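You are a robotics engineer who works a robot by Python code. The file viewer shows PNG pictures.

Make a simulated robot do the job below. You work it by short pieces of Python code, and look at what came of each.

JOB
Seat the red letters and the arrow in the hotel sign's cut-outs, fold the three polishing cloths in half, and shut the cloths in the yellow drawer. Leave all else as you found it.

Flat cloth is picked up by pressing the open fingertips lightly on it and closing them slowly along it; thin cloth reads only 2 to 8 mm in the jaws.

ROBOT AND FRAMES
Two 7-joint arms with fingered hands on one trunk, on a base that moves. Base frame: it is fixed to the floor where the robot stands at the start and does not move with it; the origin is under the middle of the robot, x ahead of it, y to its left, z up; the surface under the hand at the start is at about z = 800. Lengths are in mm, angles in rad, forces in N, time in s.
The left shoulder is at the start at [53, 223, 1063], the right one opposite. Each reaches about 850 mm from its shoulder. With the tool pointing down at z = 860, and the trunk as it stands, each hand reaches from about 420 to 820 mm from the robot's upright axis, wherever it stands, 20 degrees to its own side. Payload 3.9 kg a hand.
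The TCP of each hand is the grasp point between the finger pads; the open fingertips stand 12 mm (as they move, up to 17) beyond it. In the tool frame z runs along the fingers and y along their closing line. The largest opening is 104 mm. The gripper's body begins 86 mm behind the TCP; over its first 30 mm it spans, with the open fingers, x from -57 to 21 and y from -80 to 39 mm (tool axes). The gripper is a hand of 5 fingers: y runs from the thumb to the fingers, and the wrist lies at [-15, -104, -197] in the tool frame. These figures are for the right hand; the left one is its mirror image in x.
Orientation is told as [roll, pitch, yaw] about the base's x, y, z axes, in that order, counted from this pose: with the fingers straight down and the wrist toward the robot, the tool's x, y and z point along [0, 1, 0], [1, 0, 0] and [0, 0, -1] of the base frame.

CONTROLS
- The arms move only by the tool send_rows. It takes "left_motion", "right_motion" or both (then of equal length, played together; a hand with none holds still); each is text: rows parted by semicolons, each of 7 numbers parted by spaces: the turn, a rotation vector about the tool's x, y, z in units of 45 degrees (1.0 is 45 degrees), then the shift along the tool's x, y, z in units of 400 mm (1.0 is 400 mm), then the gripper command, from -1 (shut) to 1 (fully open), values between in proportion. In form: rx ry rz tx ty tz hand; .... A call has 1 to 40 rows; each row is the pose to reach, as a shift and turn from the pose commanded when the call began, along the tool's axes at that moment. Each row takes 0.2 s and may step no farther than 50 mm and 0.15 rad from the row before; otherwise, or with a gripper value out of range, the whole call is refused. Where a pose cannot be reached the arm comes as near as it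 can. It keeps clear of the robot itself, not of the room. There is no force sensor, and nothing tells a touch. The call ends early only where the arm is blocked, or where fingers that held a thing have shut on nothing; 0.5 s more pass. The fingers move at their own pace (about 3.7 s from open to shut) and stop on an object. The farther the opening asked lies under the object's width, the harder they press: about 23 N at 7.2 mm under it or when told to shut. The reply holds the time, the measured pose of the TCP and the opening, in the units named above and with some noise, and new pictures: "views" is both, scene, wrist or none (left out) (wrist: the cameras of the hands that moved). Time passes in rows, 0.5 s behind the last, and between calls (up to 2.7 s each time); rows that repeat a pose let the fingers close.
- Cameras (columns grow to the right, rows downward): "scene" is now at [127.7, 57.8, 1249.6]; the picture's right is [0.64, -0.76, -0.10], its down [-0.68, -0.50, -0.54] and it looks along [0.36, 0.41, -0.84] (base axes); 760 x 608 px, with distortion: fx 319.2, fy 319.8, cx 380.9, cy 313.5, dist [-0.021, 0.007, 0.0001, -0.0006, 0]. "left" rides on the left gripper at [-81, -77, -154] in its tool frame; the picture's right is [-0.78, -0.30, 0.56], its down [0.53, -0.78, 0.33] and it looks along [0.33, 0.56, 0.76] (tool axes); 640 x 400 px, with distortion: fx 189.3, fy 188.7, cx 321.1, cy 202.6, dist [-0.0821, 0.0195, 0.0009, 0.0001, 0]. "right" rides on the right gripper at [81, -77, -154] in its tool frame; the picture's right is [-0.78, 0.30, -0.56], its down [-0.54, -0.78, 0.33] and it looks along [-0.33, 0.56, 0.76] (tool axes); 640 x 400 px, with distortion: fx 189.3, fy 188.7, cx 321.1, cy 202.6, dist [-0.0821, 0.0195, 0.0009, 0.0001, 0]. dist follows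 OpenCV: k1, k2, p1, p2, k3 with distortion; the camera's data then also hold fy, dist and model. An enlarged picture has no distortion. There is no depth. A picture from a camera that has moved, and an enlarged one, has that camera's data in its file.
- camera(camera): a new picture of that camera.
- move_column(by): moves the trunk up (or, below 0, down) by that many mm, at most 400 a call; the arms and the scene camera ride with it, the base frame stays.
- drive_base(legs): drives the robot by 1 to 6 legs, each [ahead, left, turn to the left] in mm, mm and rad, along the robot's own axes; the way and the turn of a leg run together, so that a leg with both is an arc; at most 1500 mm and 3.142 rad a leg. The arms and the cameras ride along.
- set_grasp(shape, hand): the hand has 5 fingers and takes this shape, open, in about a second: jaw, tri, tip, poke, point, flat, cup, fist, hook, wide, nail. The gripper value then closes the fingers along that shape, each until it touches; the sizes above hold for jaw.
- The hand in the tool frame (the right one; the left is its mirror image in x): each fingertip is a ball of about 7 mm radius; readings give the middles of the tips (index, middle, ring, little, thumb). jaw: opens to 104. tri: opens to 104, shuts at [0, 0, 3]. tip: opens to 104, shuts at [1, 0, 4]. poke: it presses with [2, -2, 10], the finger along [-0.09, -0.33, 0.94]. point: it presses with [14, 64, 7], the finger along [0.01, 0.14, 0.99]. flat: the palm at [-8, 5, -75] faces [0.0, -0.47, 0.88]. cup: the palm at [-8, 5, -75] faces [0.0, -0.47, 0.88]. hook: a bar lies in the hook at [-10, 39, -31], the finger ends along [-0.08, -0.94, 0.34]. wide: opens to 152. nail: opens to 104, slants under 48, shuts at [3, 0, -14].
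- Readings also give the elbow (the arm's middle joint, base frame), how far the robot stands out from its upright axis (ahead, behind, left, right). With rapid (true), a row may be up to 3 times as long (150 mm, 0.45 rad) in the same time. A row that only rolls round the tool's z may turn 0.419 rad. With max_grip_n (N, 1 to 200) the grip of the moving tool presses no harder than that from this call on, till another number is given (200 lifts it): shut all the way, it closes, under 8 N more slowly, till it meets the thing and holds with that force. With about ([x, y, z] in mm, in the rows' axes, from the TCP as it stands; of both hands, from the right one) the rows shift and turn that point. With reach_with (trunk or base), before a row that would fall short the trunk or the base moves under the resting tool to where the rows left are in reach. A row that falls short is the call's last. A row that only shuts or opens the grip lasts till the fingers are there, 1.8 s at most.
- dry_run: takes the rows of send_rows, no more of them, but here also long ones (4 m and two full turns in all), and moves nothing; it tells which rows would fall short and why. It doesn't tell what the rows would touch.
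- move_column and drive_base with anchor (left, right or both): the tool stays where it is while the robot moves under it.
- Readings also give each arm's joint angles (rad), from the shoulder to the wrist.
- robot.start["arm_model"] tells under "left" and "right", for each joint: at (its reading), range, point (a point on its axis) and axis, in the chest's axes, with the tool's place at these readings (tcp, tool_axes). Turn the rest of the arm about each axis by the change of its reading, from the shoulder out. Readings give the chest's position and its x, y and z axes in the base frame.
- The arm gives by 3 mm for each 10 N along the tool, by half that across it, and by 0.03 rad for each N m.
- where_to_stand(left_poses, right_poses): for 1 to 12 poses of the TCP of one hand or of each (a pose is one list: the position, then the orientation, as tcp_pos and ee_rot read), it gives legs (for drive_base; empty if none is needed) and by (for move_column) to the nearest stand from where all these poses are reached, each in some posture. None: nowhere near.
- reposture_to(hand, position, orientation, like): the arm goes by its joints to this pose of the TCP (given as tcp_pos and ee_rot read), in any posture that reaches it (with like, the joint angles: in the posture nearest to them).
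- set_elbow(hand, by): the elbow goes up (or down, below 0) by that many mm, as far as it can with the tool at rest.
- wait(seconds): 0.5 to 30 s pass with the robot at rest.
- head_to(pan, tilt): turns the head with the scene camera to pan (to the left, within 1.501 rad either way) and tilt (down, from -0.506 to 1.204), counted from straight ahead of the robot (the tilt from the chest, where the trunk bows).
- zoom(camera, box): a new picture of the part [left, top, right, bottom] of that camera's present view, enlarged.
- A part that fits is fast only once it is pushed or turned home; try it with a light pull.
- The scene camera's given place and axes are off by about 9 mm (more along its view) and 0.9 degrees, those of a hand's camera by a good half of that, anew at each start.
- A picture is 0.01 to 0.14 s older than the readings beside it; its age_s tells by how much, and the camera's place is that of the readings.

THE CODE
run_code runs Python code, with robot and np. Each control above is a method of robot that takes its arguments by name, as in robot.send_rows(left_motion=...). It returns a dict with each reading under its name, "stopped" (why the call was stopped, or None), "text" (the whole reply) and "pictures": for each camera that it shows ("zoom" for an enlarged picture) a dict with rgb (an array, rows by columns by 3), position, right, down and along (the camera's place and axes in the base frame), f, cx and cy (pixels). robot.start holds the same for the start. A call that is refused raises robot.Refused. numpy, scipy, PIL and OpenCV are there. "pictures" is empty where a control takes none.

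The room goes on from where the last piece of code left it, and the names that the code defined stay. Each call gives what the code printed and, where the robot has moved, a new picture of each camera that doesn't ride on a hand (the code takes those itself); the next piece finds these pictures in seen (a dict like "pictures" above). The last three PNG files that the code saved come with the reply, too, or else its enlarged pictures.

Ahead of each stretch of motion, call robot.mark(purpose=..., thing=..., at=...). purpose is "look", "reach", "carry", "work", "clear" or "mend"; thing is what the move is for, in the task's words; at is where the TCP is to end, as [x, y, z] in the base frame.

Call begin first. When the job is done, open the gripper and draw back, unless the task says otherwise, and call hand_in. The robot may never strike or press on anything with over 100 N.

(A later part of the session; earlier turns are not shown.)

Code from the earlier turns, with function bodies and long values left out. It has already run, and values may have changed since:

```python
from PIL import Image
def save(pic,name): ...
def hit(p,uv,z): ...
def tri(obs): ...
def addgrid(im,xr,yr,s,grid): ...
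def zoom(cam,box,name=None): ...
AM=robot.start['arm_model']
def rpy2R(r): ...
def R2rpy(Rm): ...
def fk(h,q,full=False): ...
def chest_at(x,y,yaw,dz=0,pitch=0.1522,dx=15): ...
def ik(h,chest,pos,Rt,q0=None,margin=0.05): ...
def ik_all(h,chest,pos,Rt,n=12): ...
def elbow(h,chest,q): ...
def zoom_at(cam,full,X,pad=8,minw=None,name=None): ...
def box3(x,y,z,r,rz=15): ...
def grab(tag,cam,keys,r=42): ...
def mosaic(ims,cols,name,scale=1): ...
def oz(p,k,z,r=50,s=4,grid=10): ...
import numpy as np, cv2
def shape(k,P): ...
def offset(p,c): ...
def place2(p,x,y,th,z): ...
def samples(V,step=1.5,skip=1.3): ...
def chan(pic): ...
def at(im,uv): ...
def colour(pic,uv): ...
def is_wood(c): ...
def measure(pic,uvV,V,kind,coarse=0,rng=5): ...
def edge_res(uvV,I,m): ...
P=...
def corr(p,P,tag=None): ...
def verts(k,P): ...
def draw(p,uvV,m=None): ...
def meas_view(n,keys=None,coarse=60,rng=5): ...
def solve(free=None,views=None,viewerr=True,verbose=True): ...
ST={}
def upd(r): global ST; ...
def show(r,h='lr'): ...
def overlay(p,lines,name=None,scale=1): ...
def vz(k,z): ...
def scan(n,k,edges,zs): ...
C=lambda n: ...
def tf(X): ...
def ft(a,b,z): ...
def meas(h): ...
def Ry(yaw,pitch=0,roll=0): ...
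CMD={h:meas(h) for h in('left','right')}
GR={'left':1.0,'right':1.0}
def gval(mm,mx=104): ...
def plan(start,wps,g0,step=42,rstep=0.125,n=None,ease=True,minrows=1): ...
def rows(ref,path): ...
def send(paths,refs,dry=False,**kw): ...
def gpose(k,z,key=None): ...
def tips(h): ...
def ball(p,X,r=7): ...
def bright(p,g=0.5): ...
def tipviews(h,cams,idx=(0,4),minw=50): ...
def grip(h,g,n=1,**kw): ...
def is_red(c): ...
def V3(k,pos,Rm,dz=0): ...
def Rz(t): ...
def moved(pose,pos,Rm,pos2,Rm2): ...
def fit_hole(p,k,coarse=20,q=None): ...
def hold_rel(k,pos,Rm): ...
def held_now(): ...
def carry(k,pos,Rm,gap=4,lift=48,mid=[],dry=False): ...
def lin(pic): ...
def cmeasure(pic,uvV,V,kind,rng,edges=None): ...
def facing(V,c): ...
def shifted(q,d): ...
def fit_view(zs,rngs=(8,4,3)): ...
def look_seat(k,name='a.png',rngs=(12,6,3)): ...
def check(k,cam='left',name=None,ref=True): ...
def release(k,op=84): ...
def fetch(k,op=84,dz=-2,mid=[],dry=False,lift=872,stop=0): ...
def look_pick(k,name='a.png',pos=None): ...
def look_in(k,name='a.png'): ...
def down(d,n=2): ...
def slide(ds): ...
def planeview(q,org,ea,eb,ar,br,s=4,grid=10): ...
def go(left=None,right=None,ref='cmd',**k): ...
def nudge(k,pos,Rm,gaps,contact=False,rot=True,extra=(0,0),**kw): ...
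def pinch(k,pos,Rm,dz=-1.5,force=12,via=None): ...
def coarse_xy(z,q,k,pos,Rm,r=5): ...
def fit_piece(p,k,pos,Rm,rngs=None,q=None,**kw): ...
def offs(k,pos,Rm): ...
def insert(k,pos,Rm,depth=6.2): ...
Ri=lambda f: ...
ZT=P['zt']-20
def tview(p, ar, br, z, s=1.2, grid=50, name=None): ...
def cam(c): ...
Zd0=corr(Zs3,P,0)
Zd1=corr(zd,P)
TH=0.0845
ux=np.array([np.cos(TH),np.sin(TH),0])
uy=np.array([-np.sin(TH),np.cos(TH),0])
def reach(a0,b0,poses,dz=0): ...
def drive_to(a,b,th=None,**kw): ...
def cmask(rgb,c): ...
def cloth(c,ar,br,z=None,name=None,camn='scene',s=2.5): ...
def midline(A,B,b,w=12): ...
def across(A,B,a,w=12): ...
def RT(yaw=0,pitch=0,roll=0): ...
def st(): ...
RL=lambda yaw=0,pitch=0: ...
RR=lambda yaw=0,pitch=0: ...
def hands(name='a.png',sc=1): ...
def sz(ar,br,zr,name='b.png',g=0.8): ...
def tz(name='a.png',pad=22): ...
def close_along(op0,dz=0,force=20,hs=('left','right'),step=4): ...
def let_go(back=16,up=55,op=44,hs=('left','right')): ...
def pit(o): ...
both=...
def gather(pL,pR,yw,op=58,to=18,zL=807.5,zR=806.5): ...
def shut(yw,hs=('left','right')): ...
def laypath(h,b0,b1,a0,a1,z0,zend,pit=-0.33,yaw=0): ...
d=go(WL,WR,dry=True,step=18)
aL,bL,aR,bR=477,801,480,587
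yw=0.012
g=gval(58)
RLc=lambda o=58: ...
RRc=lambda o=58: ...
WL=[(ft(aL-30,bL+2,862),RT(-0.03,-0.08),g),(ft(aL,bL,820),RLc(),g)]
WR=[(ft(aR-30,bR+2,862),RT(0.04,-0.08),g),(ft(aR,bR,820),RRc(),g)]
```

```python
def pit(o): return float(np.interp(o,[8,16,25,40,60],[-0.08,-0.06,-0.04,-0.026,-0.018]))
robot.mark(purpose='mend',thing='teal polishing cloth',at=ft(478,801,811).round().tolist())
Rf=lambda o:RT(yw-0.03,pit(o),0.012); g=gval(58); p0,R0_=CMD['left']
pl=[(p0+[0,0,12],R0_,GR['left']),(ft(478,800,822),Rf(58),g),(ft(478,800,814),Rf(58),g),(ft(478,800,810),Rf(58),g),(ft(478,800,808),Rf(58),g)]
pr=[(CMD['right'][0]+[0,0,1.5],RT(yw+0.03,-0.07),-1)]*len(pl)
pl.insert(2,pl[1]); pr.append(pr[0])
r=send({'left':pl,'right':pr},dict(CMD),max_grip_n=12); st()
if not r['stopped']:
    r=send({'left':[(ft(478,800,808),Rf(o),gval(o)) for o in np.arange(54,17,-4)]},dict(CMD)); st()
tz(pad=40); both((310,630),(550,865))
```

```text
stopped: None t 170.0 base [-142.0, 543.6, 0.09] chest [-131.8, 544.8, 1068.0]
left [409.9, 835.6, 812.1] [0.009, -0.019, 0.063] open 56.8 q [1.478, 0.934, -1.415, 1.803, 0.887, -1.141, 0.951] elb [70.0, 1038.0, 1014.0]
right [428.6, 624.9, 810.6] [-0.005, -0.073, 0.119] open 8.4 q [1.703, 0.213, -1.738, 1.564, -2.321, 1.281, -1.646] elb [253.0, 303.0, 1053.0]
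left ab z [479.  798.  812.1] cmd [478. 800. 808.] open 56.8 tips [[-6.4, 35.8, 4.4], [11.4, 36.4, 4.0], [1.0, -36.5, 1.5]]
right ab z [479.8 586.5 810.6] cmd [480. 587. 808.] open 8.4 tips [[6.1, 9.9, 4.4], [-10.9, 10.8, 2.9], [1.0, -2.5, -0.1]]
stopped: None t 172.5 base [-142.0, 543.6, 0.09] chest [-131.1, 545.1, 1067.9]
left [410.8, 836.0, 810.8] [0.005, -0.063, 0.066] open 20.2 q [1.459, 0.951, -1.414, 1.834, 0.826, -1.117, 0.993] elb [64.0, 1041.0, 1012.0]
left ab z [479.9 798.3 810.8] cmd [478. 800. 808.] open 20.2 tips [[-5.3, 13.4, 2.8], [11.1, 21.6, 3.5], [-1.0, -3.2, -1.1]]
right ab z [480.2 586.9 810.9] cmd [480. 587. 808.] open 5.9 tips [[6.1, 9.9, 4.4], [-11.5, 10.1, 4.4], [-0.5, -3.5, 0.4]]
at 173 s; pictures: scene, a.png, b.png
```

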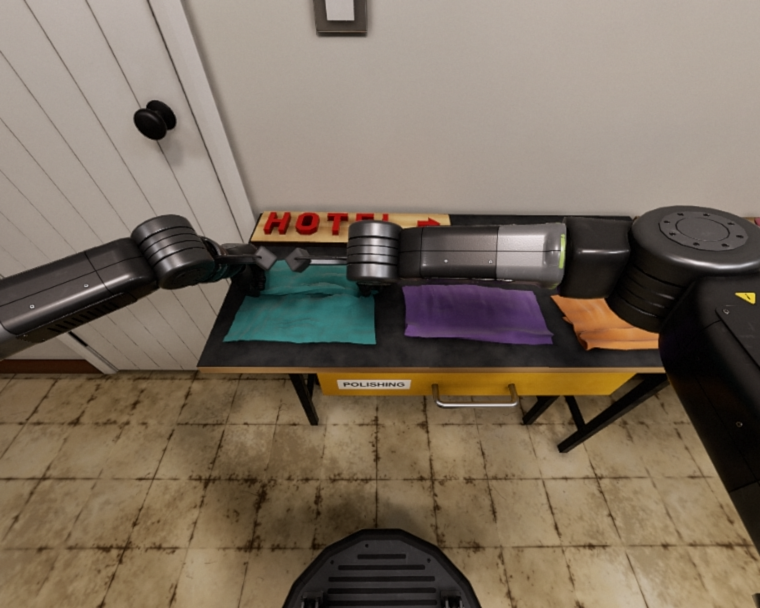

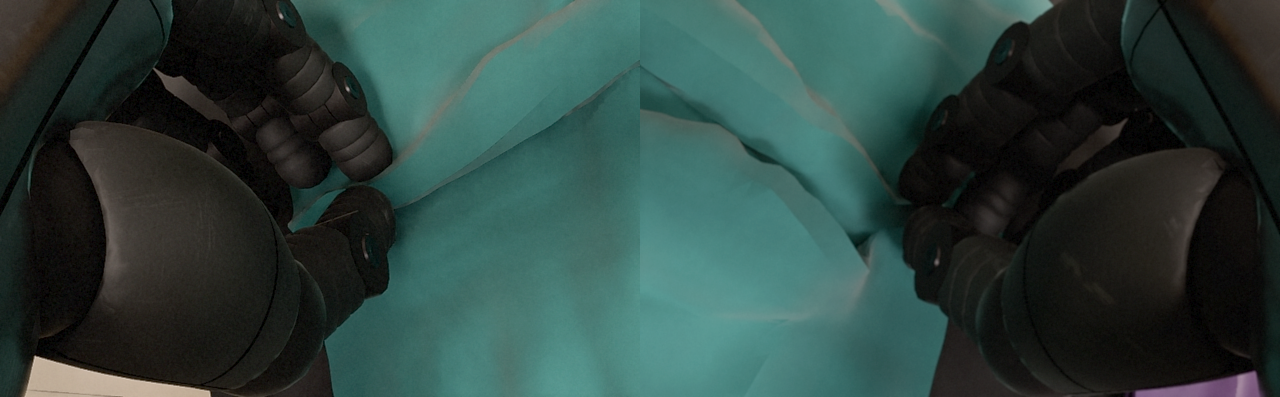

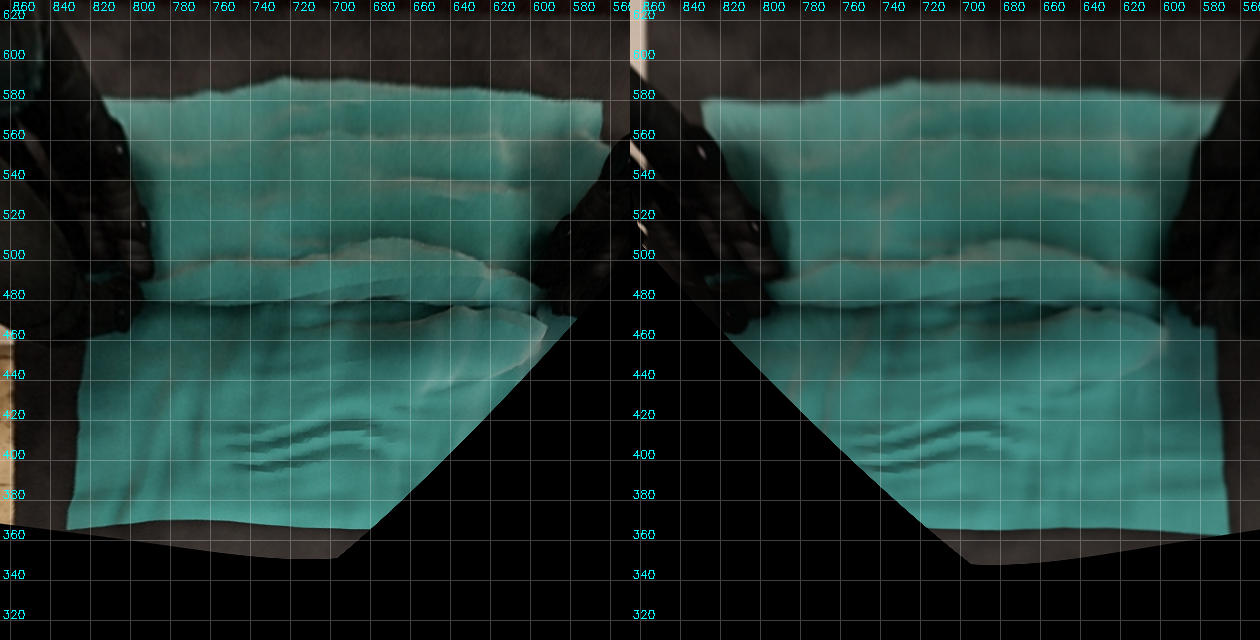

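```python
r=send({'left':[(CMD['left'][0]+[0,0,1.5],Rf(8),-1)]},dict(CMD),max_grip_n=12); st()
if not r['stopped']:
    robot.mark(purpose='work',thing='teal polishing cloth',at=ft(370,803,952).round().tolist())
    Rl,Rr=RT(-0.04,0),RT(0.04,0)
    WL=[(ft(478,801,835),CMD['left'][1],-1),(ft(455,803,915),Rl,-1),(ft(372,804,958),Rl,-1)]; WR=[(ft(480,587,835),CMD['right'][1],-1),(ft(455,585,915),Rr,-1),(ft(372,584,958),Rr,-1)]
    d=go(WL,WR,step=20,dry=True)
    if 'every row' in d['text']: r=go(WL,WR,step=20); st()
hands(); sz((330,480),(550,865),(800,960));
```

```text
stopped: None t 173.3 base [-142.0, 543.6, 0.09] chest [-131.1, 545.0, 1067.9]
left [410.3, 835.8, 811.0] [0.004, -0.082, 0.066] open 15.7 q [1.45, 0.96, -1.412, 1.85, 0.799, -1.107, 1.011] elb [61.0, 1042.0, 1010.0]
left ab z [479.4 798.2 811. ] cmd [478.  800.  809.5] open 15.7 tips [[-5.4, 12.3, 2.0], [11.0, 15.8, 2.8], [-0.8, -2.3, -1.5]]
right ab z [480.2 586.8 810.9] cmd [480. 587. 808.] open 5.9 tips [[6.1, 9.9, 4.4], [-11.5, 10.1, 4.4], [-0.5, -3.5, 0.4]]
every row is in reach
left fingertips at the last pose, as now bent (base frame): [[315.0, 826.0, 954.0], [318.0, 844.0, 954.0], [314.0, 859.0, 956.0], [315.0, 874.0, 969.0], [301.0, 831.0, 958.0]]
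right fingertips at the last pose, as now bent (base frame): [[330.0, 621.0, 953.0], [332.0, 604.0, 953.0], [329.0, 587.0, 957.0], [333.0, 573.0, 969.0], [317.0, 613.0, 957.0]]
stopped: None t 176.3 base [-142.0, 543.6, 0.09] chest [-131.9, 545.1, 1069.7]
left [303.1, 831.2, 957.6] [-0.003, 0.0, 0.038] open 9.8 q [1.74, 1.134, -1.262, 2.168, 1.227, -1.47, 0.967] elb [16.0, 1070.0, 1074.0]
right [321.4, 613.2, 957.1] [-0.004, 0.004, 0.117] open 5.3 q [1.965, 0.272, -1.531, 1.888, -1.958, 1.607, -1.569] elb [241.0, 283.0, 1143.0]
left ab z [372.2 802.7 957.6] cmd [372. 804. 958.] open 9.8 tips [[-5.3, 12.5, 3.9], [10.6, 11.9, 2.0], [-1.5, -1.8, -0.6]]
right ab z [372.  583.9 957.1] cmd [372. 584. 958.] open 5.3 tips [[5.9, 9.8, 3.9], [-11.0, 9.1, 3.6], [0.1, -3.8, 0.4]]
at 177 s; pictures: scene, a.png, b.png
```

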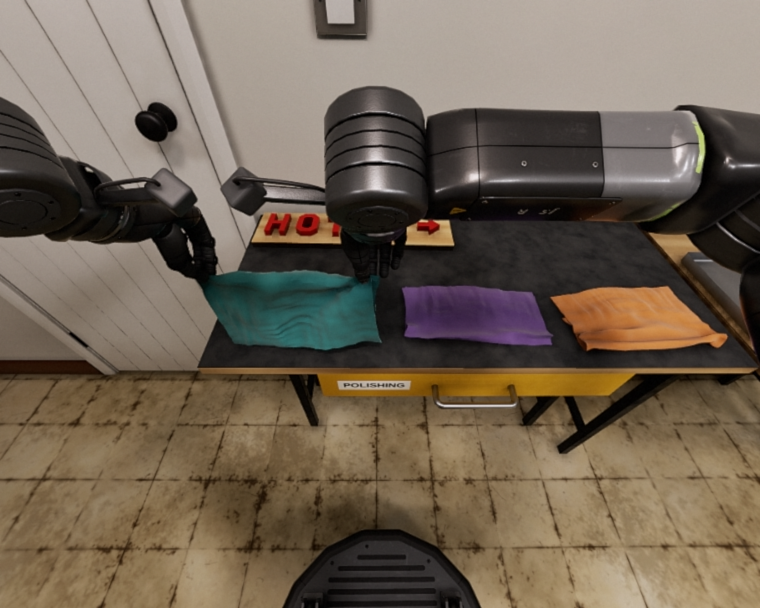

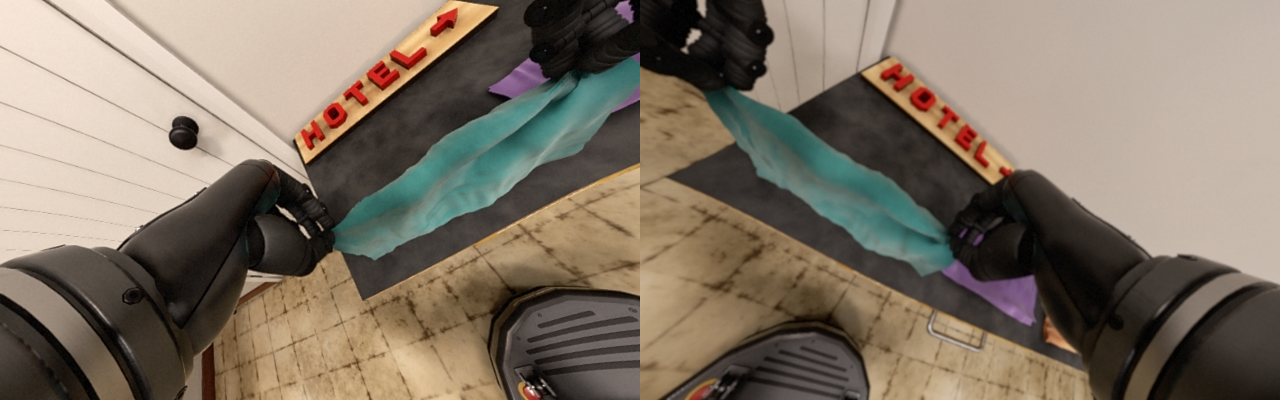

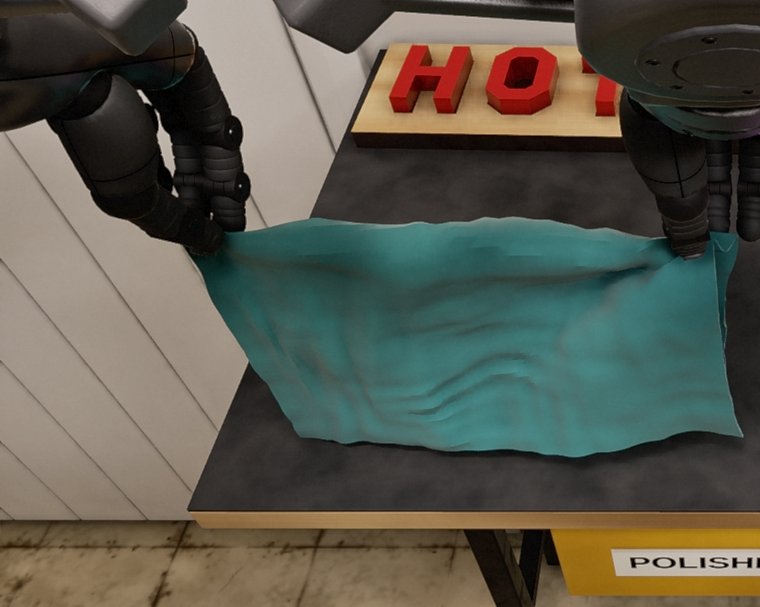

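```python
def layfar(h,b):
    s=-1 if h=='left' else 1
    return [(ft(a,b,z),RT(s*0.04,p_),-1) for a,z,p_ in((388,925,0.02),(442,880,0.08),(500,835,0.16),(530,822,0.2),(546,820,0.22))]
WL,WR=layfar('left',804),layfar('right',584)
d=go(WL,WR,dry=True,step=18)
if 'every row' in d['text']:
    robot.mark(purpose='work',thing='teal polishing cloth',at=ft(546,804,820).round().tolist())
    r=go(WL,WR,step=18); st()
    if not r['stopped']:
        robot.mark(purpose='clear',thing='teal polishing cloth',at=ft(558,804,880).round().tolist())
        r=let_go(back=-12,up=60)
    hands(); both((350,620),(550,865))
```

```text
every row is in reach
left fingertips at the last pose, as now bent (base frame): [[488.0, 840.0, 813.0], [487.0, 857.0, 815.0], [484.0, 873.0, 817.0], [488.0, 889.0, 829.0], [475.0, 845.0, 820.0]]
right fingertips at the last pose, as now bent (base frame): [[502.0, 634.0, 813.0], [504.0, 617.0, 813.0], [502.0, 600.0, 818.0], [509.0, 586.0, 829.0], [492.0, 626.0, 820.0]]
stopped: None t 182.4 base [-142.0, 543.6, 0.09] chest [-129.9, 545.3, 1068.4]
left [476.4, 844.7, 819.9] [-0.011, 0.22, 0.042] open 9.8 q [1.569, 0.668, -1.382, 1.248, 1.213, -1.248, 0.553] elb [136.0, 979.0, 1026.0]
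right [493.7, 627.3, 819.6] [0.002, 0.227, 0.115] open 4.8 q [1.696, 0.03, -1.618, 0.927, -1.895, 1.25, -2.208] elb [251.0, 363.0, 1054.0]
left ab z [546.  801.5 819.9] cmd [546. 804. 820.] open 9.8 tips [[-5.3, 12.5, 3.9], [10.6, 11.9, 2.0], [-1.5, -1.8, -0.6]]
right ab z [544.9 583.4 819.6] cmd [546. 584. 820.] open 4.8 tips [[5.9, 9.8, 3.9], [-10.6, 8.8, 3.5], [-0.4, -3.4, 0.6]]
stopped: None t 184.0 base [-142.0, 543.6, 0.09] chest [-130.1, 545.2, 1068.1]
left [488.8, 847.2, 879.4] [-0.009, 0.22, 0.044] open 42.3 q [1.677, 0.63, -1.367, 1.168, 1.272, -1.337, 0.496] elb [147.0, 969.0, 1055.0]
right [506.5, 627.8, 878.7] [0.0, 0.225, 0.115] open 43.7 q [1.785, -0.009, -1.573, 0.826, -1.834, 1.321, -2.3] elb [249.0, 376.0, 1083.0]
at 184 s; pictures: scene, a.png, b.png
```

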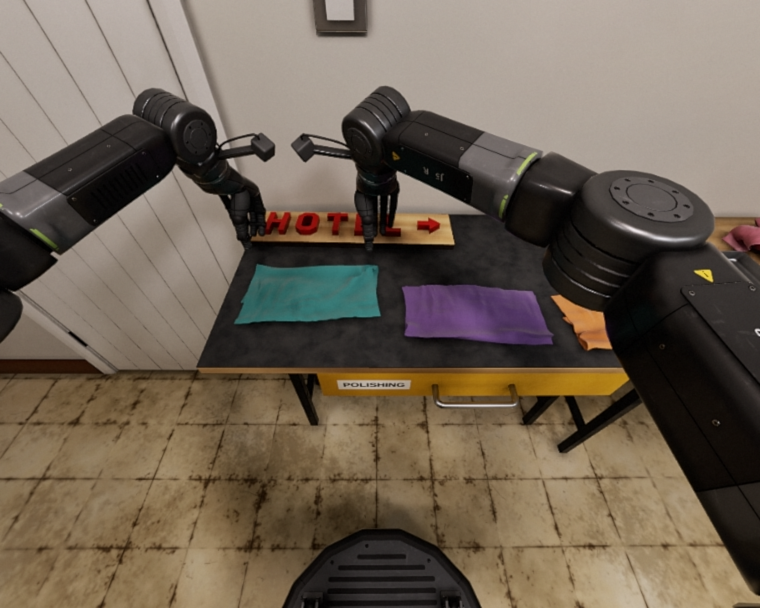

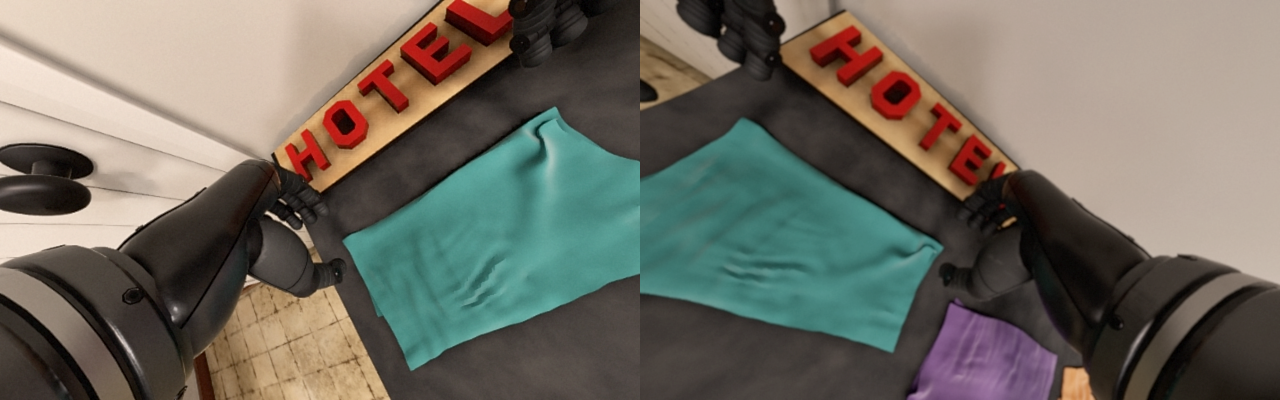

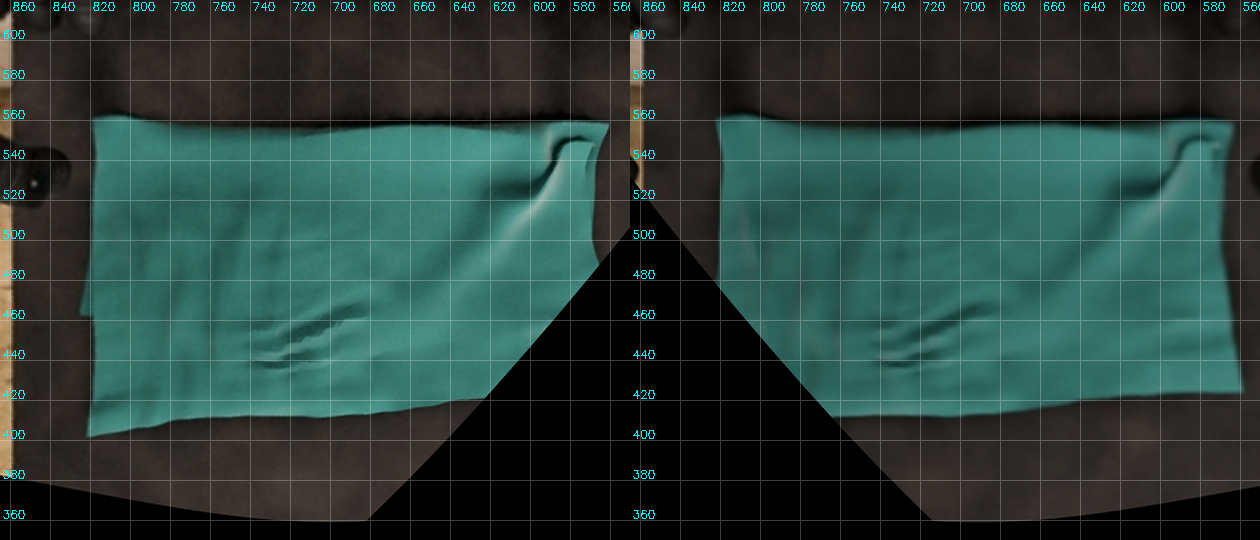

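```python
zd=zoom_at('scene',cam('scene'),[ft(a,b,z) for a in(255,330) for b in(300,490) for z in(715,800)],pad=2,name='a.png'); Zd2=corr(zd,P)
print(zd['rgb'].shape)
full=cam('scene'); z2=zoom_at('scene',full,[ft(a,b,z) for a in(320,330) for b in(100,690) for z in(690,805)],pad=2)
Image.fromarray(planeview(corr(z2,P),ft(322,0,0),-uy,np.array([0,0,-1.]),(-700,-100),(-820,-660),s=2,grid=20)).save('b.png')
```

```text
(607, 760, 3)
at 184 s; pictures: a.png, b.png
```

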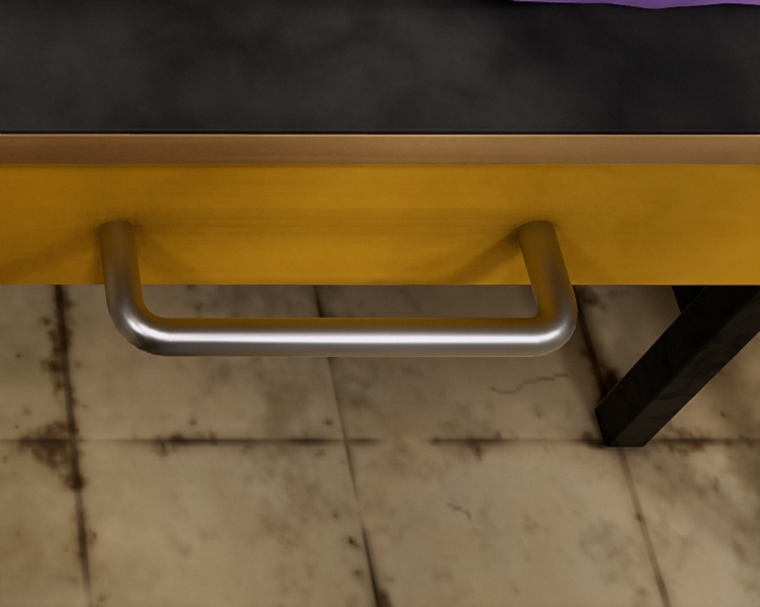

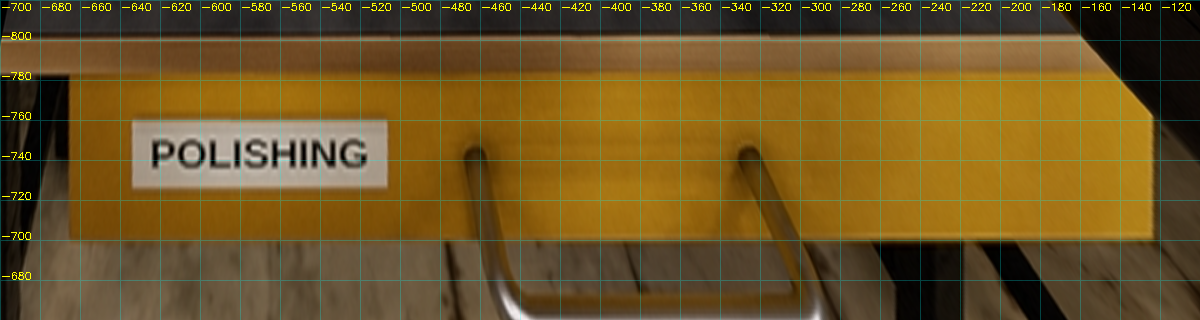

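```python
for nm,o in(('left foot',[(Zd2,(117,231)),(Zd0,(238,235))]),('right foot',[(Zd2,(536,231)),(Zd0,(397,327))]),
  ('left knee',[(Zd2,(125,337)),(Zd0,(205,270)),(Zd1,(284,222))]),('right knee',[(Zd2,(562,337)),(Zd0,(357,367)),(Zd1,(432,319))])):
    X,res=tri(o); print(nm,tf(X).round(1),np.round(res,1))
for z in(736,740,744): print(z,tf(hit(Zd2,[[340,337],[117,231],[536,231]],z)).round(1).tolist())
print('bar dia',39/Zd2['f']*np.linalg.norm(ft(275,394,740)-Zd2['position']))
```

```text
left foot [324.8 460.  730.6] [1.2 1.2]
right foot [325.3 320.2 730.2] [1.2 1.2]
left knee [290.7 460.7 727.2] [0.2 0.5 0.6]
right knee [288.6 322.3 731.4] [0.4 1.4 1. ]
736 [[286.9, 394.7, 736.0], [323.4, 461.1, 736.0], [323.7, 322.8, 736.0]]
740 [[285.2, 395.9, 740.0], [321.4, 461.9, 740.0], [321.6, 324.6, 740.0]]
744 [[283.4, 397.2, 744.0], [319.4, 462.7, 744.0], [319.6, 326.5, 744.0]]
bar dia 13.151567611427941
at 184 s; pictures: none, as the robot has not moved
```

```python
def track(h,a0,b0,poses,q0,dz=0):
    p=ft(a0,b0,0); ch=chest_at(p[0],p[1],TH,dz,dx=14); q=np.array(q0); out=[]
    for X,Rm in poses:
        q,e=ik(h,ch,X,Rm,q); q,e=ik(h,ch,X,Rm,q); E=tf(elbow(h,ch,q))-[a0,b0,0]
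        out.append(f"a{tf(X)[0]:.0f} e{e:.0f} q{q.round(1)} elb{E[3].round()} wr{E[5].round()}")
    return out
for a0,b0,pi_,yw_ in((-175,620,-0.65,0),(-175,660,-0.65,0),(-175,660,-0.45,0),(-260,620,-0.65,0)):
    print(a0,b0,pi_,*track('right',a0,b0,[(ft(a,400,727),RT(yw_,pi_)) for a in(290,200,120,60,0)],ST['right_joint angles']),sep='\n   ')
print(robot.where_to_stand(right_poses=[list(ft(a,400,727))+[0,-0.65,TH] for a in(290,150,0)])['text'])
```

```text
-175
   620
   -0.65
   a290 e61 q[-0.2  0.4  0.   2.2 -2.8  0.6 -3. ] elb[ -20. -355.  768.] wr[ 272. -301.  831.]
   a200 e63 q[-0.5  0.4  0.1  2.4 -2.8  0.5 -3. ] elb[-116. -351.  809.] wr[ 182. -303.  835.]
   a120 e67 q[-0.8  0.4  0.2  2.5 -2.8  0.2 -3. ] elb[-192. -346.  879.] wr[ 105. -307.  832.]
   a60 e72 q[-1.1  0.3  0.2  2.5 -2.8 -0.  -3. ] elb[-232. -343.  947.] wr[  45. -312.  828.]
   a0 e95 q[-1.1  0.3  0.2  2.4 -2.8 -0.1 -3. ] elb[-234. -337.  947.] wr[  38. -307.  817.]
-175
   660
   -0.65
   a290 e41 q[-0.2  0.4  0.1  2.2 -2.8  0.5 -3. ] elb[ -27. -362.  774.] wr[ 268. -320.  829.]
   a200 e42 q[-0.5  0.4  0.2  2.4 -2.8  0.4 -3. ] elb[-123. -355.  816.] wr[ 178. -320.  832.]
   a120 e44 q[-0.9  0.4  0.3  2.5 -2.8  0.2 -3. ] elb[-198. -346.  887.] wr[  99. -321.  834.]
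   a60 e48 q[-1.1  0.3  0.3  2.5 -2.8 -0.  -3. ] elb[-234. -339.  948.] wr[  46. -323.  833.]
   a0 e80 q[-1.1  0.3  0.3  2.4 -2.8 -0.1 -3. ] elb[-235. -334.  947.] wr[  35. -322.  809.]
-175
   660
   -0.45
   a290 e31 q[-0.1  0.4  0.1  2.2 -2.8  0.9 -3. ] elb[   7. -358.  764.] wr[ 289. -309.  865.]
   a200 e30 q[-0.4  0.4  0.2  2.4 -2.8  0.8 -3. ] elb[ -93. -353.  796.] wr[ 199. -309.  867.]
   a120 e40 q[-0.8  0.4  0.3  2.5 -2.8  0.4 -3. ] elb[-178. -352.  865.] wr[ 122. -317.  841.]
   a60 e47 q[-1.1  0.4  0.3  2.5 -2.8  0.1 -3. ] elb[-227. -348.  940.] wr[  56. -324.  833.]
   a0 e70 q[-1.1  0.3  0.3  2.5 -2.8  0.2 -3. ] elb[-234. -339.  948.] wr[  45. -319.  831.]
-260
   620
   -0.65
   a290 e58 q[ 0.1  0.4 -0.1  1.9 -2.8  0.6 -3. ] elb[  68. -354.  760.] wr[ 358. -297.  829.]
   a200 e61 q[-0.2  0.4  0.   2.2 -2.8  0.6 -3. ] elb[ -25. -355.  770.] wr[ 267. -301.  832.]
   a120 e63 q[-0.5  0.4  0.1  2.4 -2.8  0.5 -3. ] elb[-111. -351.  806.] wr[ 187. -303.  835.]
   a60 e65 q[-0.7  0.4  0.2  2.5 -2.8  0.3 -3. ] elb[-171. -347.  854.] wr[ 129. -305.  837.]
   a0 e69 q[-1.   0.4  0.2  2.5 -2.8  0.1 -3. ] elb[-218. -344.  918.] wr[  70. -310.  828.]
legs: []
by: 0.0
at 184 s; pictures: scene
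```

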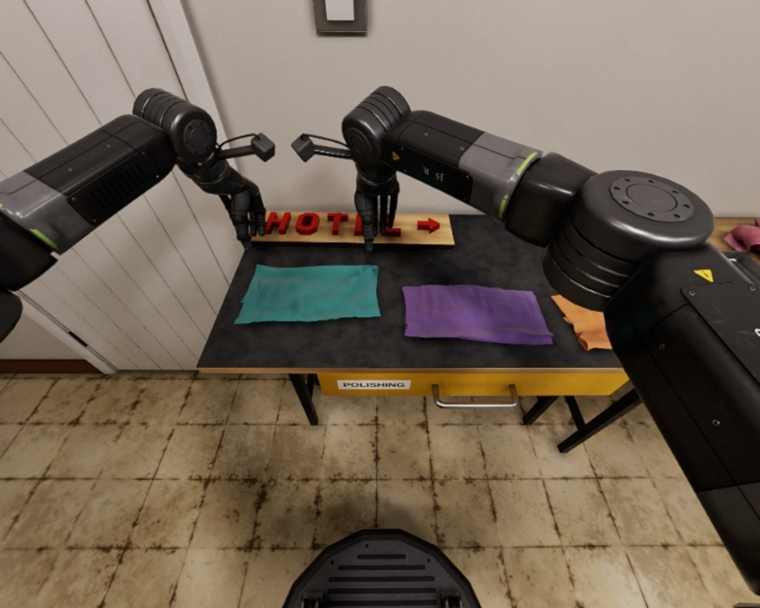

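```python
def best(h,a0,b0,X,Rm,branch,dz=0):
    p=ft(a0,b0,0); ch=chest_at(p[0],p[1],TH,dz,dx=14); rg=np.array(AM[h]['range']); S=[]
    for q1,q2,q3 in((0.3,0.6,-0.4),(1.0,0.8,-1.0),(1.6,0.8,-1.6),(2.2,0.8,-2.1),(1.2,1.6,-1.2)):
        q0=np.array([q1,q2,q3,2.0]+([-2.3,1.2,-1.9] if branch=='flip' else [0.7,-1.2,1.0]))
        q,e=ik(h,ch,X,Rm,q0); q,e=ik(h,ch,X,Rm,q)
        S.append((round(e),-np.minimum(q-rg[:,0],rg[:,1]-q).min(),q,tf(elbow(h,ch,q)[3])-[a0,b0,0]))
    S.sort(key=lambda s:s[:2]); s=S[0]; return f"e{s[0]} margin {-s[1]:.2f} q{s[2].round(1)} elb{s[3].round()}"
for br in('flip','nat'):
    print(br)
    for a in(290,150,10): print('  pull',a,best('right',-175,620,ft(a,400,727),RT(0,-0.65),br))
    for b0 in(394,300,480):
        for a,z,p_ in((300,850,0),(145,722,-0.2)): print('  lay',b0,a,best('right',-260,b0,ft(a,284,z),RT(0.04,p_),br))
for b0 in(394,300,480):
    for a,z,p_ in((300,850,0),(145,722,-0.2)): print('  left lay',b0,a,best('left',-260,b0,ft(a,504,z),RT(-0.04,p_),'nat'))
for a0,b0 in((-175,200),(-260,240),(-260,394)):
    for a in(290,150,10): print('  left pull',a0,b0,a,best('left',a0,b0,ft(a,385,727),RT(0,-0.65),'nat'))
```

```text
flip
  pull 290 e61 margin 0.05 q[-0.2  0.4  0.   2.2 -2.8  0.6 -3. ] elb[ -20. -355.  768.]
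  pull 150 e65 margin 0.05 q[-0.7  0.4  0.2  2.5 -2.8  0.3 -3. ] elb[-167. -347.  849.]
  pull 10 e89 margin 0.05 q[-1.1  0.3  0.2  2.4 -2.8 -0.  -3. ] elb[-234. -338.  947.]
  lay 394 300 e0 margin 0.65 q[ 1.7  0.6 -1.6  1.8 -2.2  1.3 -1.9] elb[ 329. -404. 1051.]
  lay 394 145 e5 margin 0.05 q[ 1.9  0.3 -2.5  2.3 -2.8  1.4 -0.7] elb[ 365. -315. 1112.]
  lay 300 300 e0 margin 0.66 q[ 2.   0.3 -1.9  1.7 -2.1  1.2 -1.6] elb[ 363. -312. 1127.]
  lay 300 145 e0 margin 0.07 q[ 1.6  0.3 -2.   2.2 -2.8  1.6 -1.1] elb[ 366. -303.  998.]
  lay 480 300 e0 margin 0.63 q[ 1.7  0.9 -1.6  1.9 -2.2  1.2 -2.1] elb[ 282. -463. 1052.]
  lay 480 145 e37 margin 0.05 q[ 1.7  0.9 -2.1  2.4 -2.8  1.3 -1.4] elb[ 258. -483. 1044.]
nat
  pull 290 e0 margin 0.30 q[-0.1  0.5 -0.3  2.2 -0.4 -0.7  0.8] elb[  -2. -377.  775.]
  pull 150 e0 margin 0.06 q[-0.7  0.3 -0.1  2.5 -0.6 -0.4  0.8] elb[-169. -317.  837.]
  pull 10 e0 margin 0.06 q[-0.7  1.1 -1.   2.5 -1.6 -1.3  1.9] elb[ -61. -510.  940.]
  lay 394 300 e0 margin 0.65 q[ 2.   0.6 -1.9  1.8  1.  -1.1  1.4] elb[ 329. -395. 1120.]
  lay 394 145 e0 margin 0.18 q[ 0.3  0.5 -0.8  2.3 -0.2 -1.5  0.9] elb[ 123. -371.  775.]
  lay 300 300 e0 margin 0.72 q[ 1.9  0.3 -1.8  1.7  1.1 -1.2  1.5] elb[ 365. -316. 1114.]
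  lay 300 145 e0 margin 0.34 q[ 0.4  0.2 -1.   2.2 -0.3 -1.6  0.9] elb[ 156. -284.  756.]
  lay 480 300 e0 margin 0.63 q[ 1.4  0.8 -1.2  1.9  0.9 -1.4  1. ] elb[ 279. -456.  997.]
  lay 480 145 e0 margin 0.12 q[ 0.2  0.7 -0.6  2.4  0.  -1.3  0.9] elb[  78. -442.  815.]
  left lay 394 300 e0 margin 0.66 q[ 1.6  0.7 -1.5  1.8  0.9 -1.3  1.2] elb[ 324.  402. 1039.]
  left lay 394 145 e0 margin 0.17 q[ 0.3  0.5 -0.8  2.3 -0.1 -1.5  0.9] elb[118. 370. 779.]
  left lay 300 300 e0 margin 0.63 q[ 1.4  0.9 -1.2  1.9  0.9 -1.3  0.9] elb[ 270.  457. 1000.]
  left lay 300 145 e0 margin 0.13 q[ 1.6  1.  -2.2  2.4  0.  -1.2  1.8] elb[ 228.  494. 1028.]
  left lay 480 300 e0 margin 0.72 q[ 1.9  0.4 -1.8  1.7  1.  -1.2  1.5] elb[ 360.  323. 1114.]
  left lay 480 145 e0 margin 0.31 q[ 0.5  0.3 -1.   2.2 -0.3 -1.6  0.9] elb[158. 295. 762.]
  left pull -175 200 290 e0 margin 0.31 q[-0.   0.5 -0.4  2.2 -0.5 -0.8  0.9] elb[ 14. 366. 772.]
  left pull -175 200 150 e0 margin 0.06 q[ 1.2  0.8 -2.5  2.4 -0.8 -1.9  2. ] elb[247. 451. 936.]
  left pull -175 200 10 e0 margin 0.07 q[ 0.4  1.  -2.2  2.4 -1.5 -1.9  1.8] elb[ 93. 478. 867.]
  left pull -260 240 290 e0 margin 0.56 q[ 0.3  0.4 -0.6  2.  -0.5 -0.9  1. ] elb[112. 343. 765.]
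  left pull -260 240 150 e0 margin 0.21 q[-0.1  0.5 -0.6  2.3 -0.8 -0.9  1.1] elb[ -5. 372. 779.]
  left pull -260 240 10 e0 margin 0.05 q[ 0.8  0.8 -2.2  2.5 -1.1 -1.9  1.7] elb[182. 438. 856.]
  left pull -260 394 290 e0 margin 0.65 q[ 0.9  0.3 -1.4  1.7 -0.5 -1.4  1.5] elb[266. 298. 826.]
  left pull -260 394 150 e0 margin 0.45 q[ 0.3  0.2 -1.1  2.1 -1.  -1.3  1.1] elb[ 98. 278. 743.]
  left pull -260 394 10 e0 margin 0.31 q[-0.   0.3 -1.4  2.2 -1.4 -1.4  1.2] elb[ -2. 292. 748.]
at 184 s; pictures: none, as the robot has not moved
```

```python
robot.mark(purpose='reach',thing='yellow drawer',at=ft(292,385,726).round().tolist())
r=drive_to(-285,230)
Rh=RT(0,-0.65); bar=ft(289,385,731); G=bar+Rh@np.array([0,0,6.]); print(tf(G))
g=gval(32); pre=G-Rh[:,2]*45
WL=[(ft(290,440,860),RT(-0.02,-0.25),g),(pre+[0,0,8]-ux*6,Rh,g),(G,Rh,g)]
path=plan(CMD['left'],WL,GR['left'])
send({'left':path+[(G-ux*d,Rh,-1) for d in np.arange(20,321,20)]},dict(CMD),dry=True); print(len(path))
```

```text
stopped: None t 187.0 base [-313.2, 213.4, 0.073] chest [-296.4, 215.9, 1068.1]
left [325.7, 510.1, 879.8] [-0.005, 0.22, 0.031] open 42.3 q [1.679, 0.63, -1.368, 1.171, 1.271, -1.339, 0.497] elb [-15.0, 636.0, 1055.0]
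right [341.3, 290.3, 879.1] [0.0, 0.225, 0.101] open 43.7 q [1.787, -0.009, -1.573, 0.826, -1.834, 1.321, -2.302] elb [80.0, 42.0, 1084.0]
stand [-294.07  239.07    0.  ]
[292.63 385.   726.22]
every row is in reach
left fingertips at the last pose, as now bent (base frame): [[-34.0, 374.0, 740.0], [-35.0, 391.0, 740.0], [-38.0, 407.0, 744.0], [-46.0, 422.0, 755.0], [-81.0, 376.0, 705.0]]
11
at 187 s; pictures: scene
```

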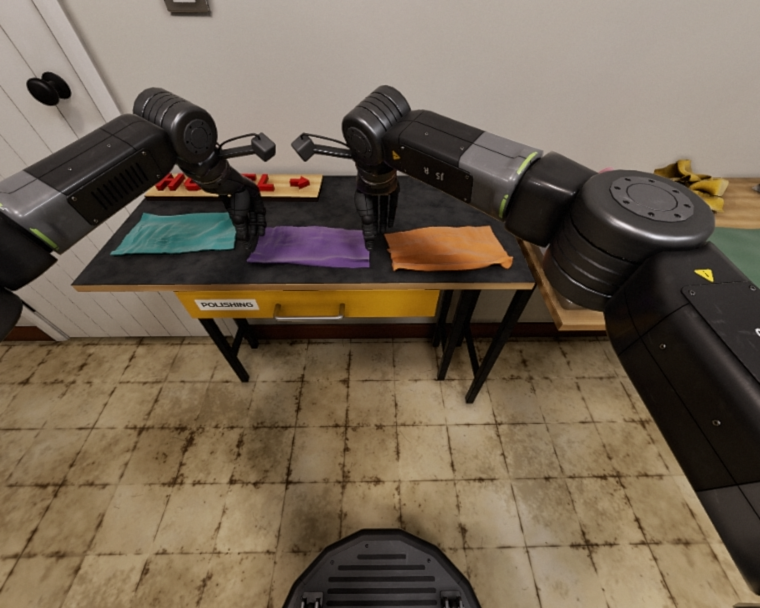

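```python
WL=[(ft(285,440,862),RT(-0.02,-0.2),g),(ft(255,392,795),RT(0,-0.58),g),(G-Rh[:,2]*30,Rh,g)]
WR=[(ft(360,120,890),RT(0.04,0.1),gval(44)),(ft(365,-20,885),RT(0.04,0),gval(44))]
r=go(WL,WR,step=34); st()
z=zoom_at('left',cam('left'),[ft(a,b,zz) for a in(250,330) for b in(310,470) for zz in(700,790)],pad=5); q=bright(corr(z,P),0.7)
overlay(q,[(np.array([ft(289,322,731),ft(289,461,731)]),(0,255,0)),(np.array([ft(325.5,461,731),ft(289,461,731)]),(0,255,0)),(np.array([ft(325.5,322,731),ft(289,322,731)]),(0,255,0))],'a.png',1.3);
```

```text
stopped: None t 190.1 base [-313.2, 213.4, 0.073] chest [-297.6, 214.0, 1068.2]
left [242.3, 404.4, 750.7] [-0.007, -0.648, 0.092] open 33.3 q [1.126, 0.77, -1.583, 1.963, -0.351, -1.23, 1.716] elb [-88.0, 668.0, 922.0]
right [362.9, 9.1, 883.4] [0.0, 0.005, 0.117] open 43.7 q [1.766, 0.777, -1.576, 1.419, -1.937, 1.082, -2.447] elb [19.0, -202.0, 1074.0]
left ab z [275.6 382.5 750.7] cmd [274.5 385.  750.1] open 33.3 tips [[-6.5, 22.7, 3.8], [11.2, 22.6, 3.9], [-0.4, -24.3, 4.1]]
right ab z [362.4 -21.6 883.4] cmd [365. -20. 885.] open 43.7 tips [[5.8, 28.2, 3.5], [-10.6, 28.7, 3.8], [-0.6, -30.4, 3.1]]
at 190 s; pictures: scene, a.png
```

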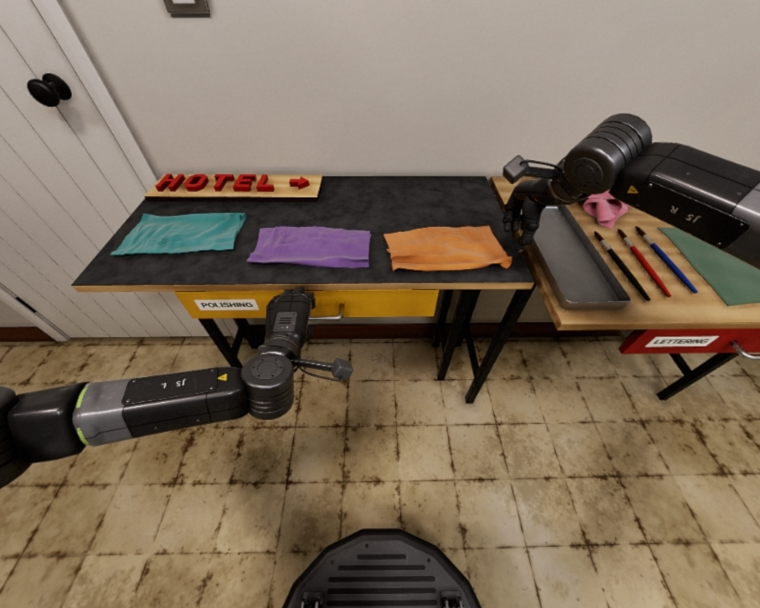

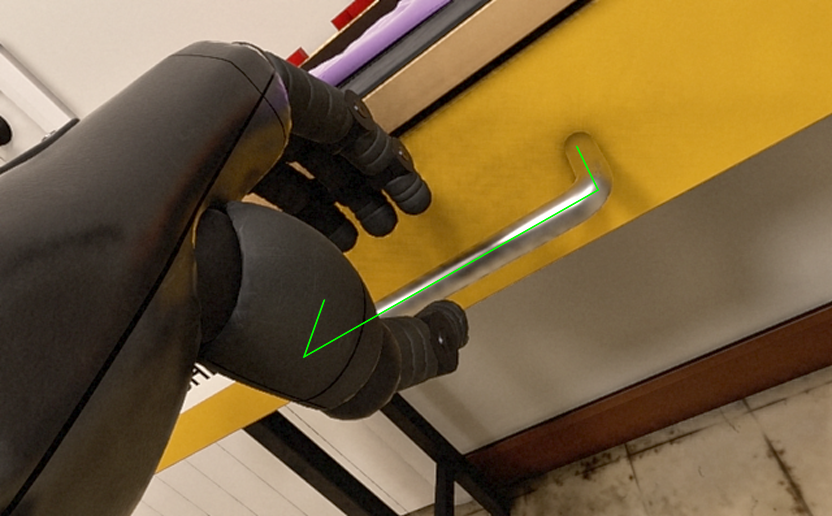

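```python
r=send({'left':[(G-Rh[:,2]*14-ux,Rh,g),(G-ux,Rh,g),(G-ux,Rh,-1)]},dict(CMD),max_grip_n=25); st()
G=CMD['left'][0]
if not r['stopped'] and ST['left_opening']>5:
    robot.mark(purpose='work',thing='yellow drawer',at=(G-ux*280).round().tolist())
    r=send({'left':[(G-ux*d,Rh,-1) for d in (4,10,20,34,52,72,92,112,132,152,168,180)]},dict(CMD)); st()
sz((80,330),(100,690),(690,800),'a.png'); save(cam('left'),'b.png')
```

```text
stopped: None t 192.9 base [-313.2, 213.4, 0.073] chest [-296.8, 214.0, 1068.2]
left [260.2, 407.0, 725.4] [0.005, -0.646, 0.085] open 0.6 q [1.098, 0.73, -1.583, 1.848, -0.387, -1.166, 1.745] elb [-84.0, 658.0, 912.0]
left ab z [293.6 383.6 725.4] cmd [291.6 385.  726.2] open 0.6 tips [[-6.7, 5.6, 3.6], [11.2, 6.1, 3.3], [-0.9, -9.0, 1.9]]
right ab z [362.6 -21.6 883.3] cmd [365. -20. 885.] open 43.7 tips [[5.8, 28.2, 3.5], [-10.6, 28.7, 3.8], [-0.6, -30.4, 3.1]]
at 193 s; pictures: scene, a.png, b.png
```

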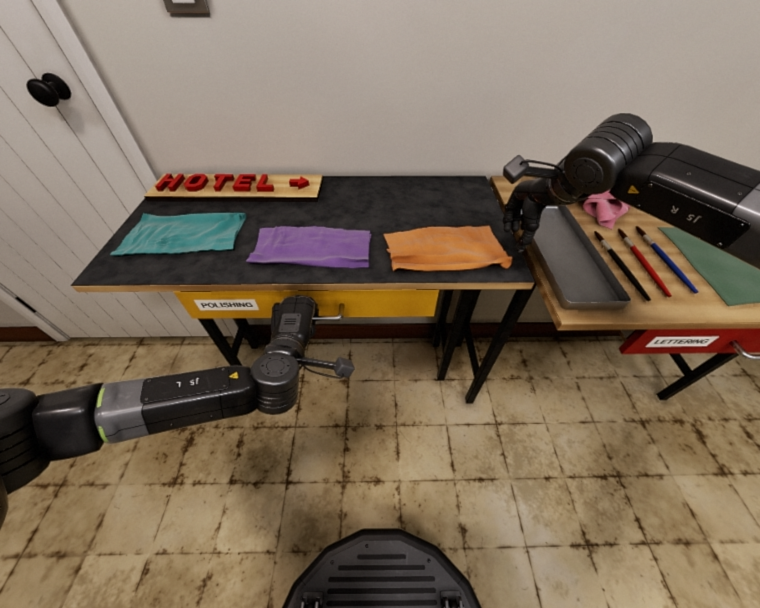

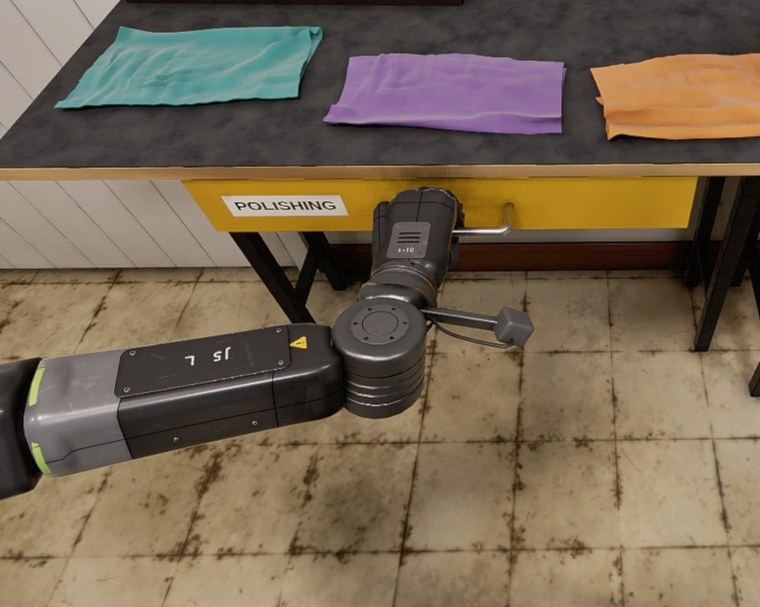

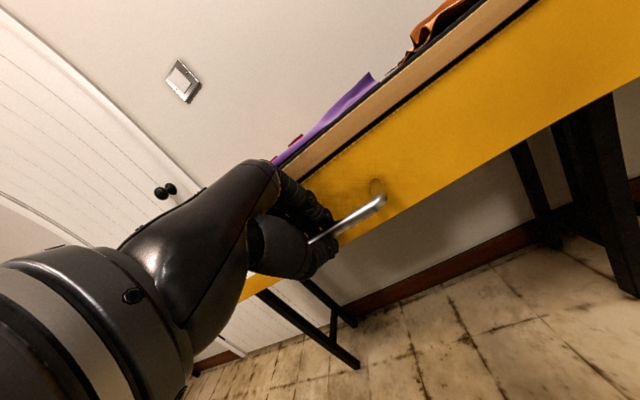

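```python
robot.mark(purpose='work',thing='yellow drawer',at=(G-ux*280).round().tolist())
r=send({'left':[(G-ux*d,Rh,-1) for d in (3,8,15,24,34)]},dict(CMD)); st()
z=zoom_at('left',cam('left'),[ft(a,b,zz) for a in(230,330) for b in(310,470) for zz in(700,790)],pad=5); q=bright(corr(z,P),0.7)
overlay(q,[(np.array([ft(289-34,322,731),ft(289-34,461,731)]),(0,255,0))],'a.png',1.3);
```

```text
stopped: None t 194.5 base [-313.2, 213.4, 0.073] chest [-294.6, 214.1, 1067.7]
left [231.4, 405.1, 725.1] [0.007, -0.649, 0.082] open 0.0 q [1.077, 0.766, -1.613, 1.948, -0.429, -1.239, 1.756] elb [-94.0, 666.0, 911.0]
left ab z [264.8 384.1 725.1] cmd [257.6 385.  726.2] open 0.0 tips [[-8.3, 6.8, 4.9], [10.3, 6.8, 3.9], [-0.7, -7.9, 1.4]]
right ab z [363.2 -21.7 883.1] cmd [365. -20. 885.] open 43.7 tips [[5.8, 28.2, 3.5], [-10.6, 28.7, 3.8], [-0.6, -30.4, 3.1]]
at 194 s; pictures: scene, a.png
```

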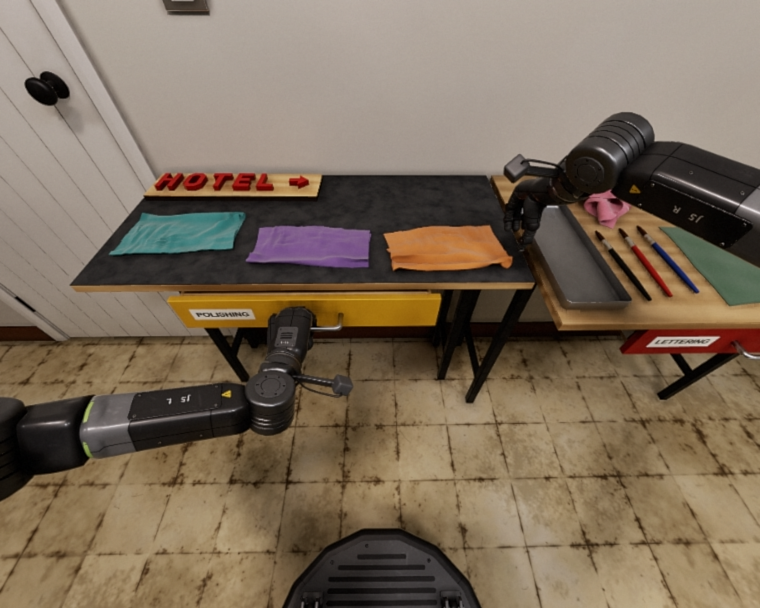

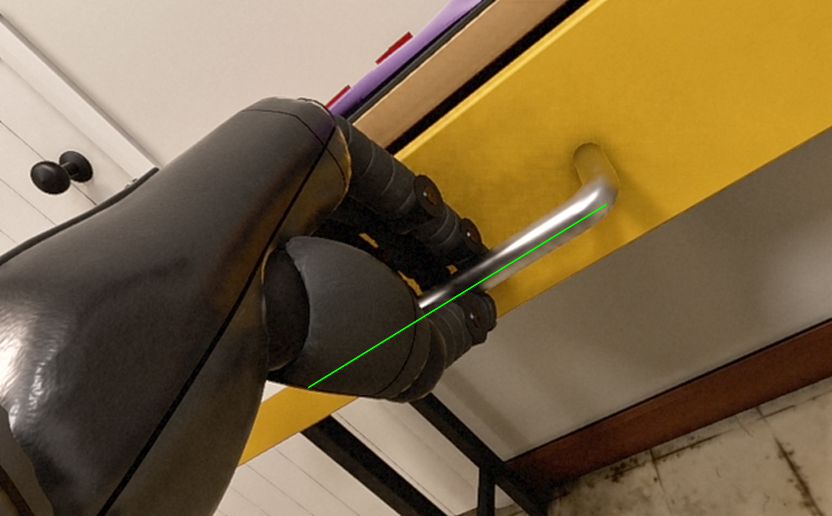

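```python
r=send({'left':[(G-ux*d,Rh,-1) for d in (46,64,84,104,124,144,164,182,195,202)]},dict(CMD)); st()
sz((80,330),(100,690),(690,800),'a.png'); save(cam('left'),'b.png')
```

```text
stopped: None t 196.9 base [-313.2, 213.4, 0.073] chest [-295.8, 214.5, 1068.1]
left [64.4, 390.7, 725.0] [0.009, -0.654, 0.084] open 0.0 q [0.834, 0.852, -1.78, 2.34, -0.768, -1.616, 1.73] elb [-153.0, 683.0, 881.0]
left ab z [ 97.1 383.9 725. ] cmd [ 89.6 385.  726.2] open 0.0 tips [[-7.7, 8.3, 5.1], [10.3, 6.8, 3.9], [-0.7, -7.9, 1.4]]
right ab z [363.2 -20.5 883.1] cmd [365. -20. 885.] open 43.7 tips [[5.8, 28.2, 3.5], [-10.6, 28.7, 3.8], [-0.6, -30.4, 3.1]]
at 197 s; pictures: scene, a.png, b.png
```

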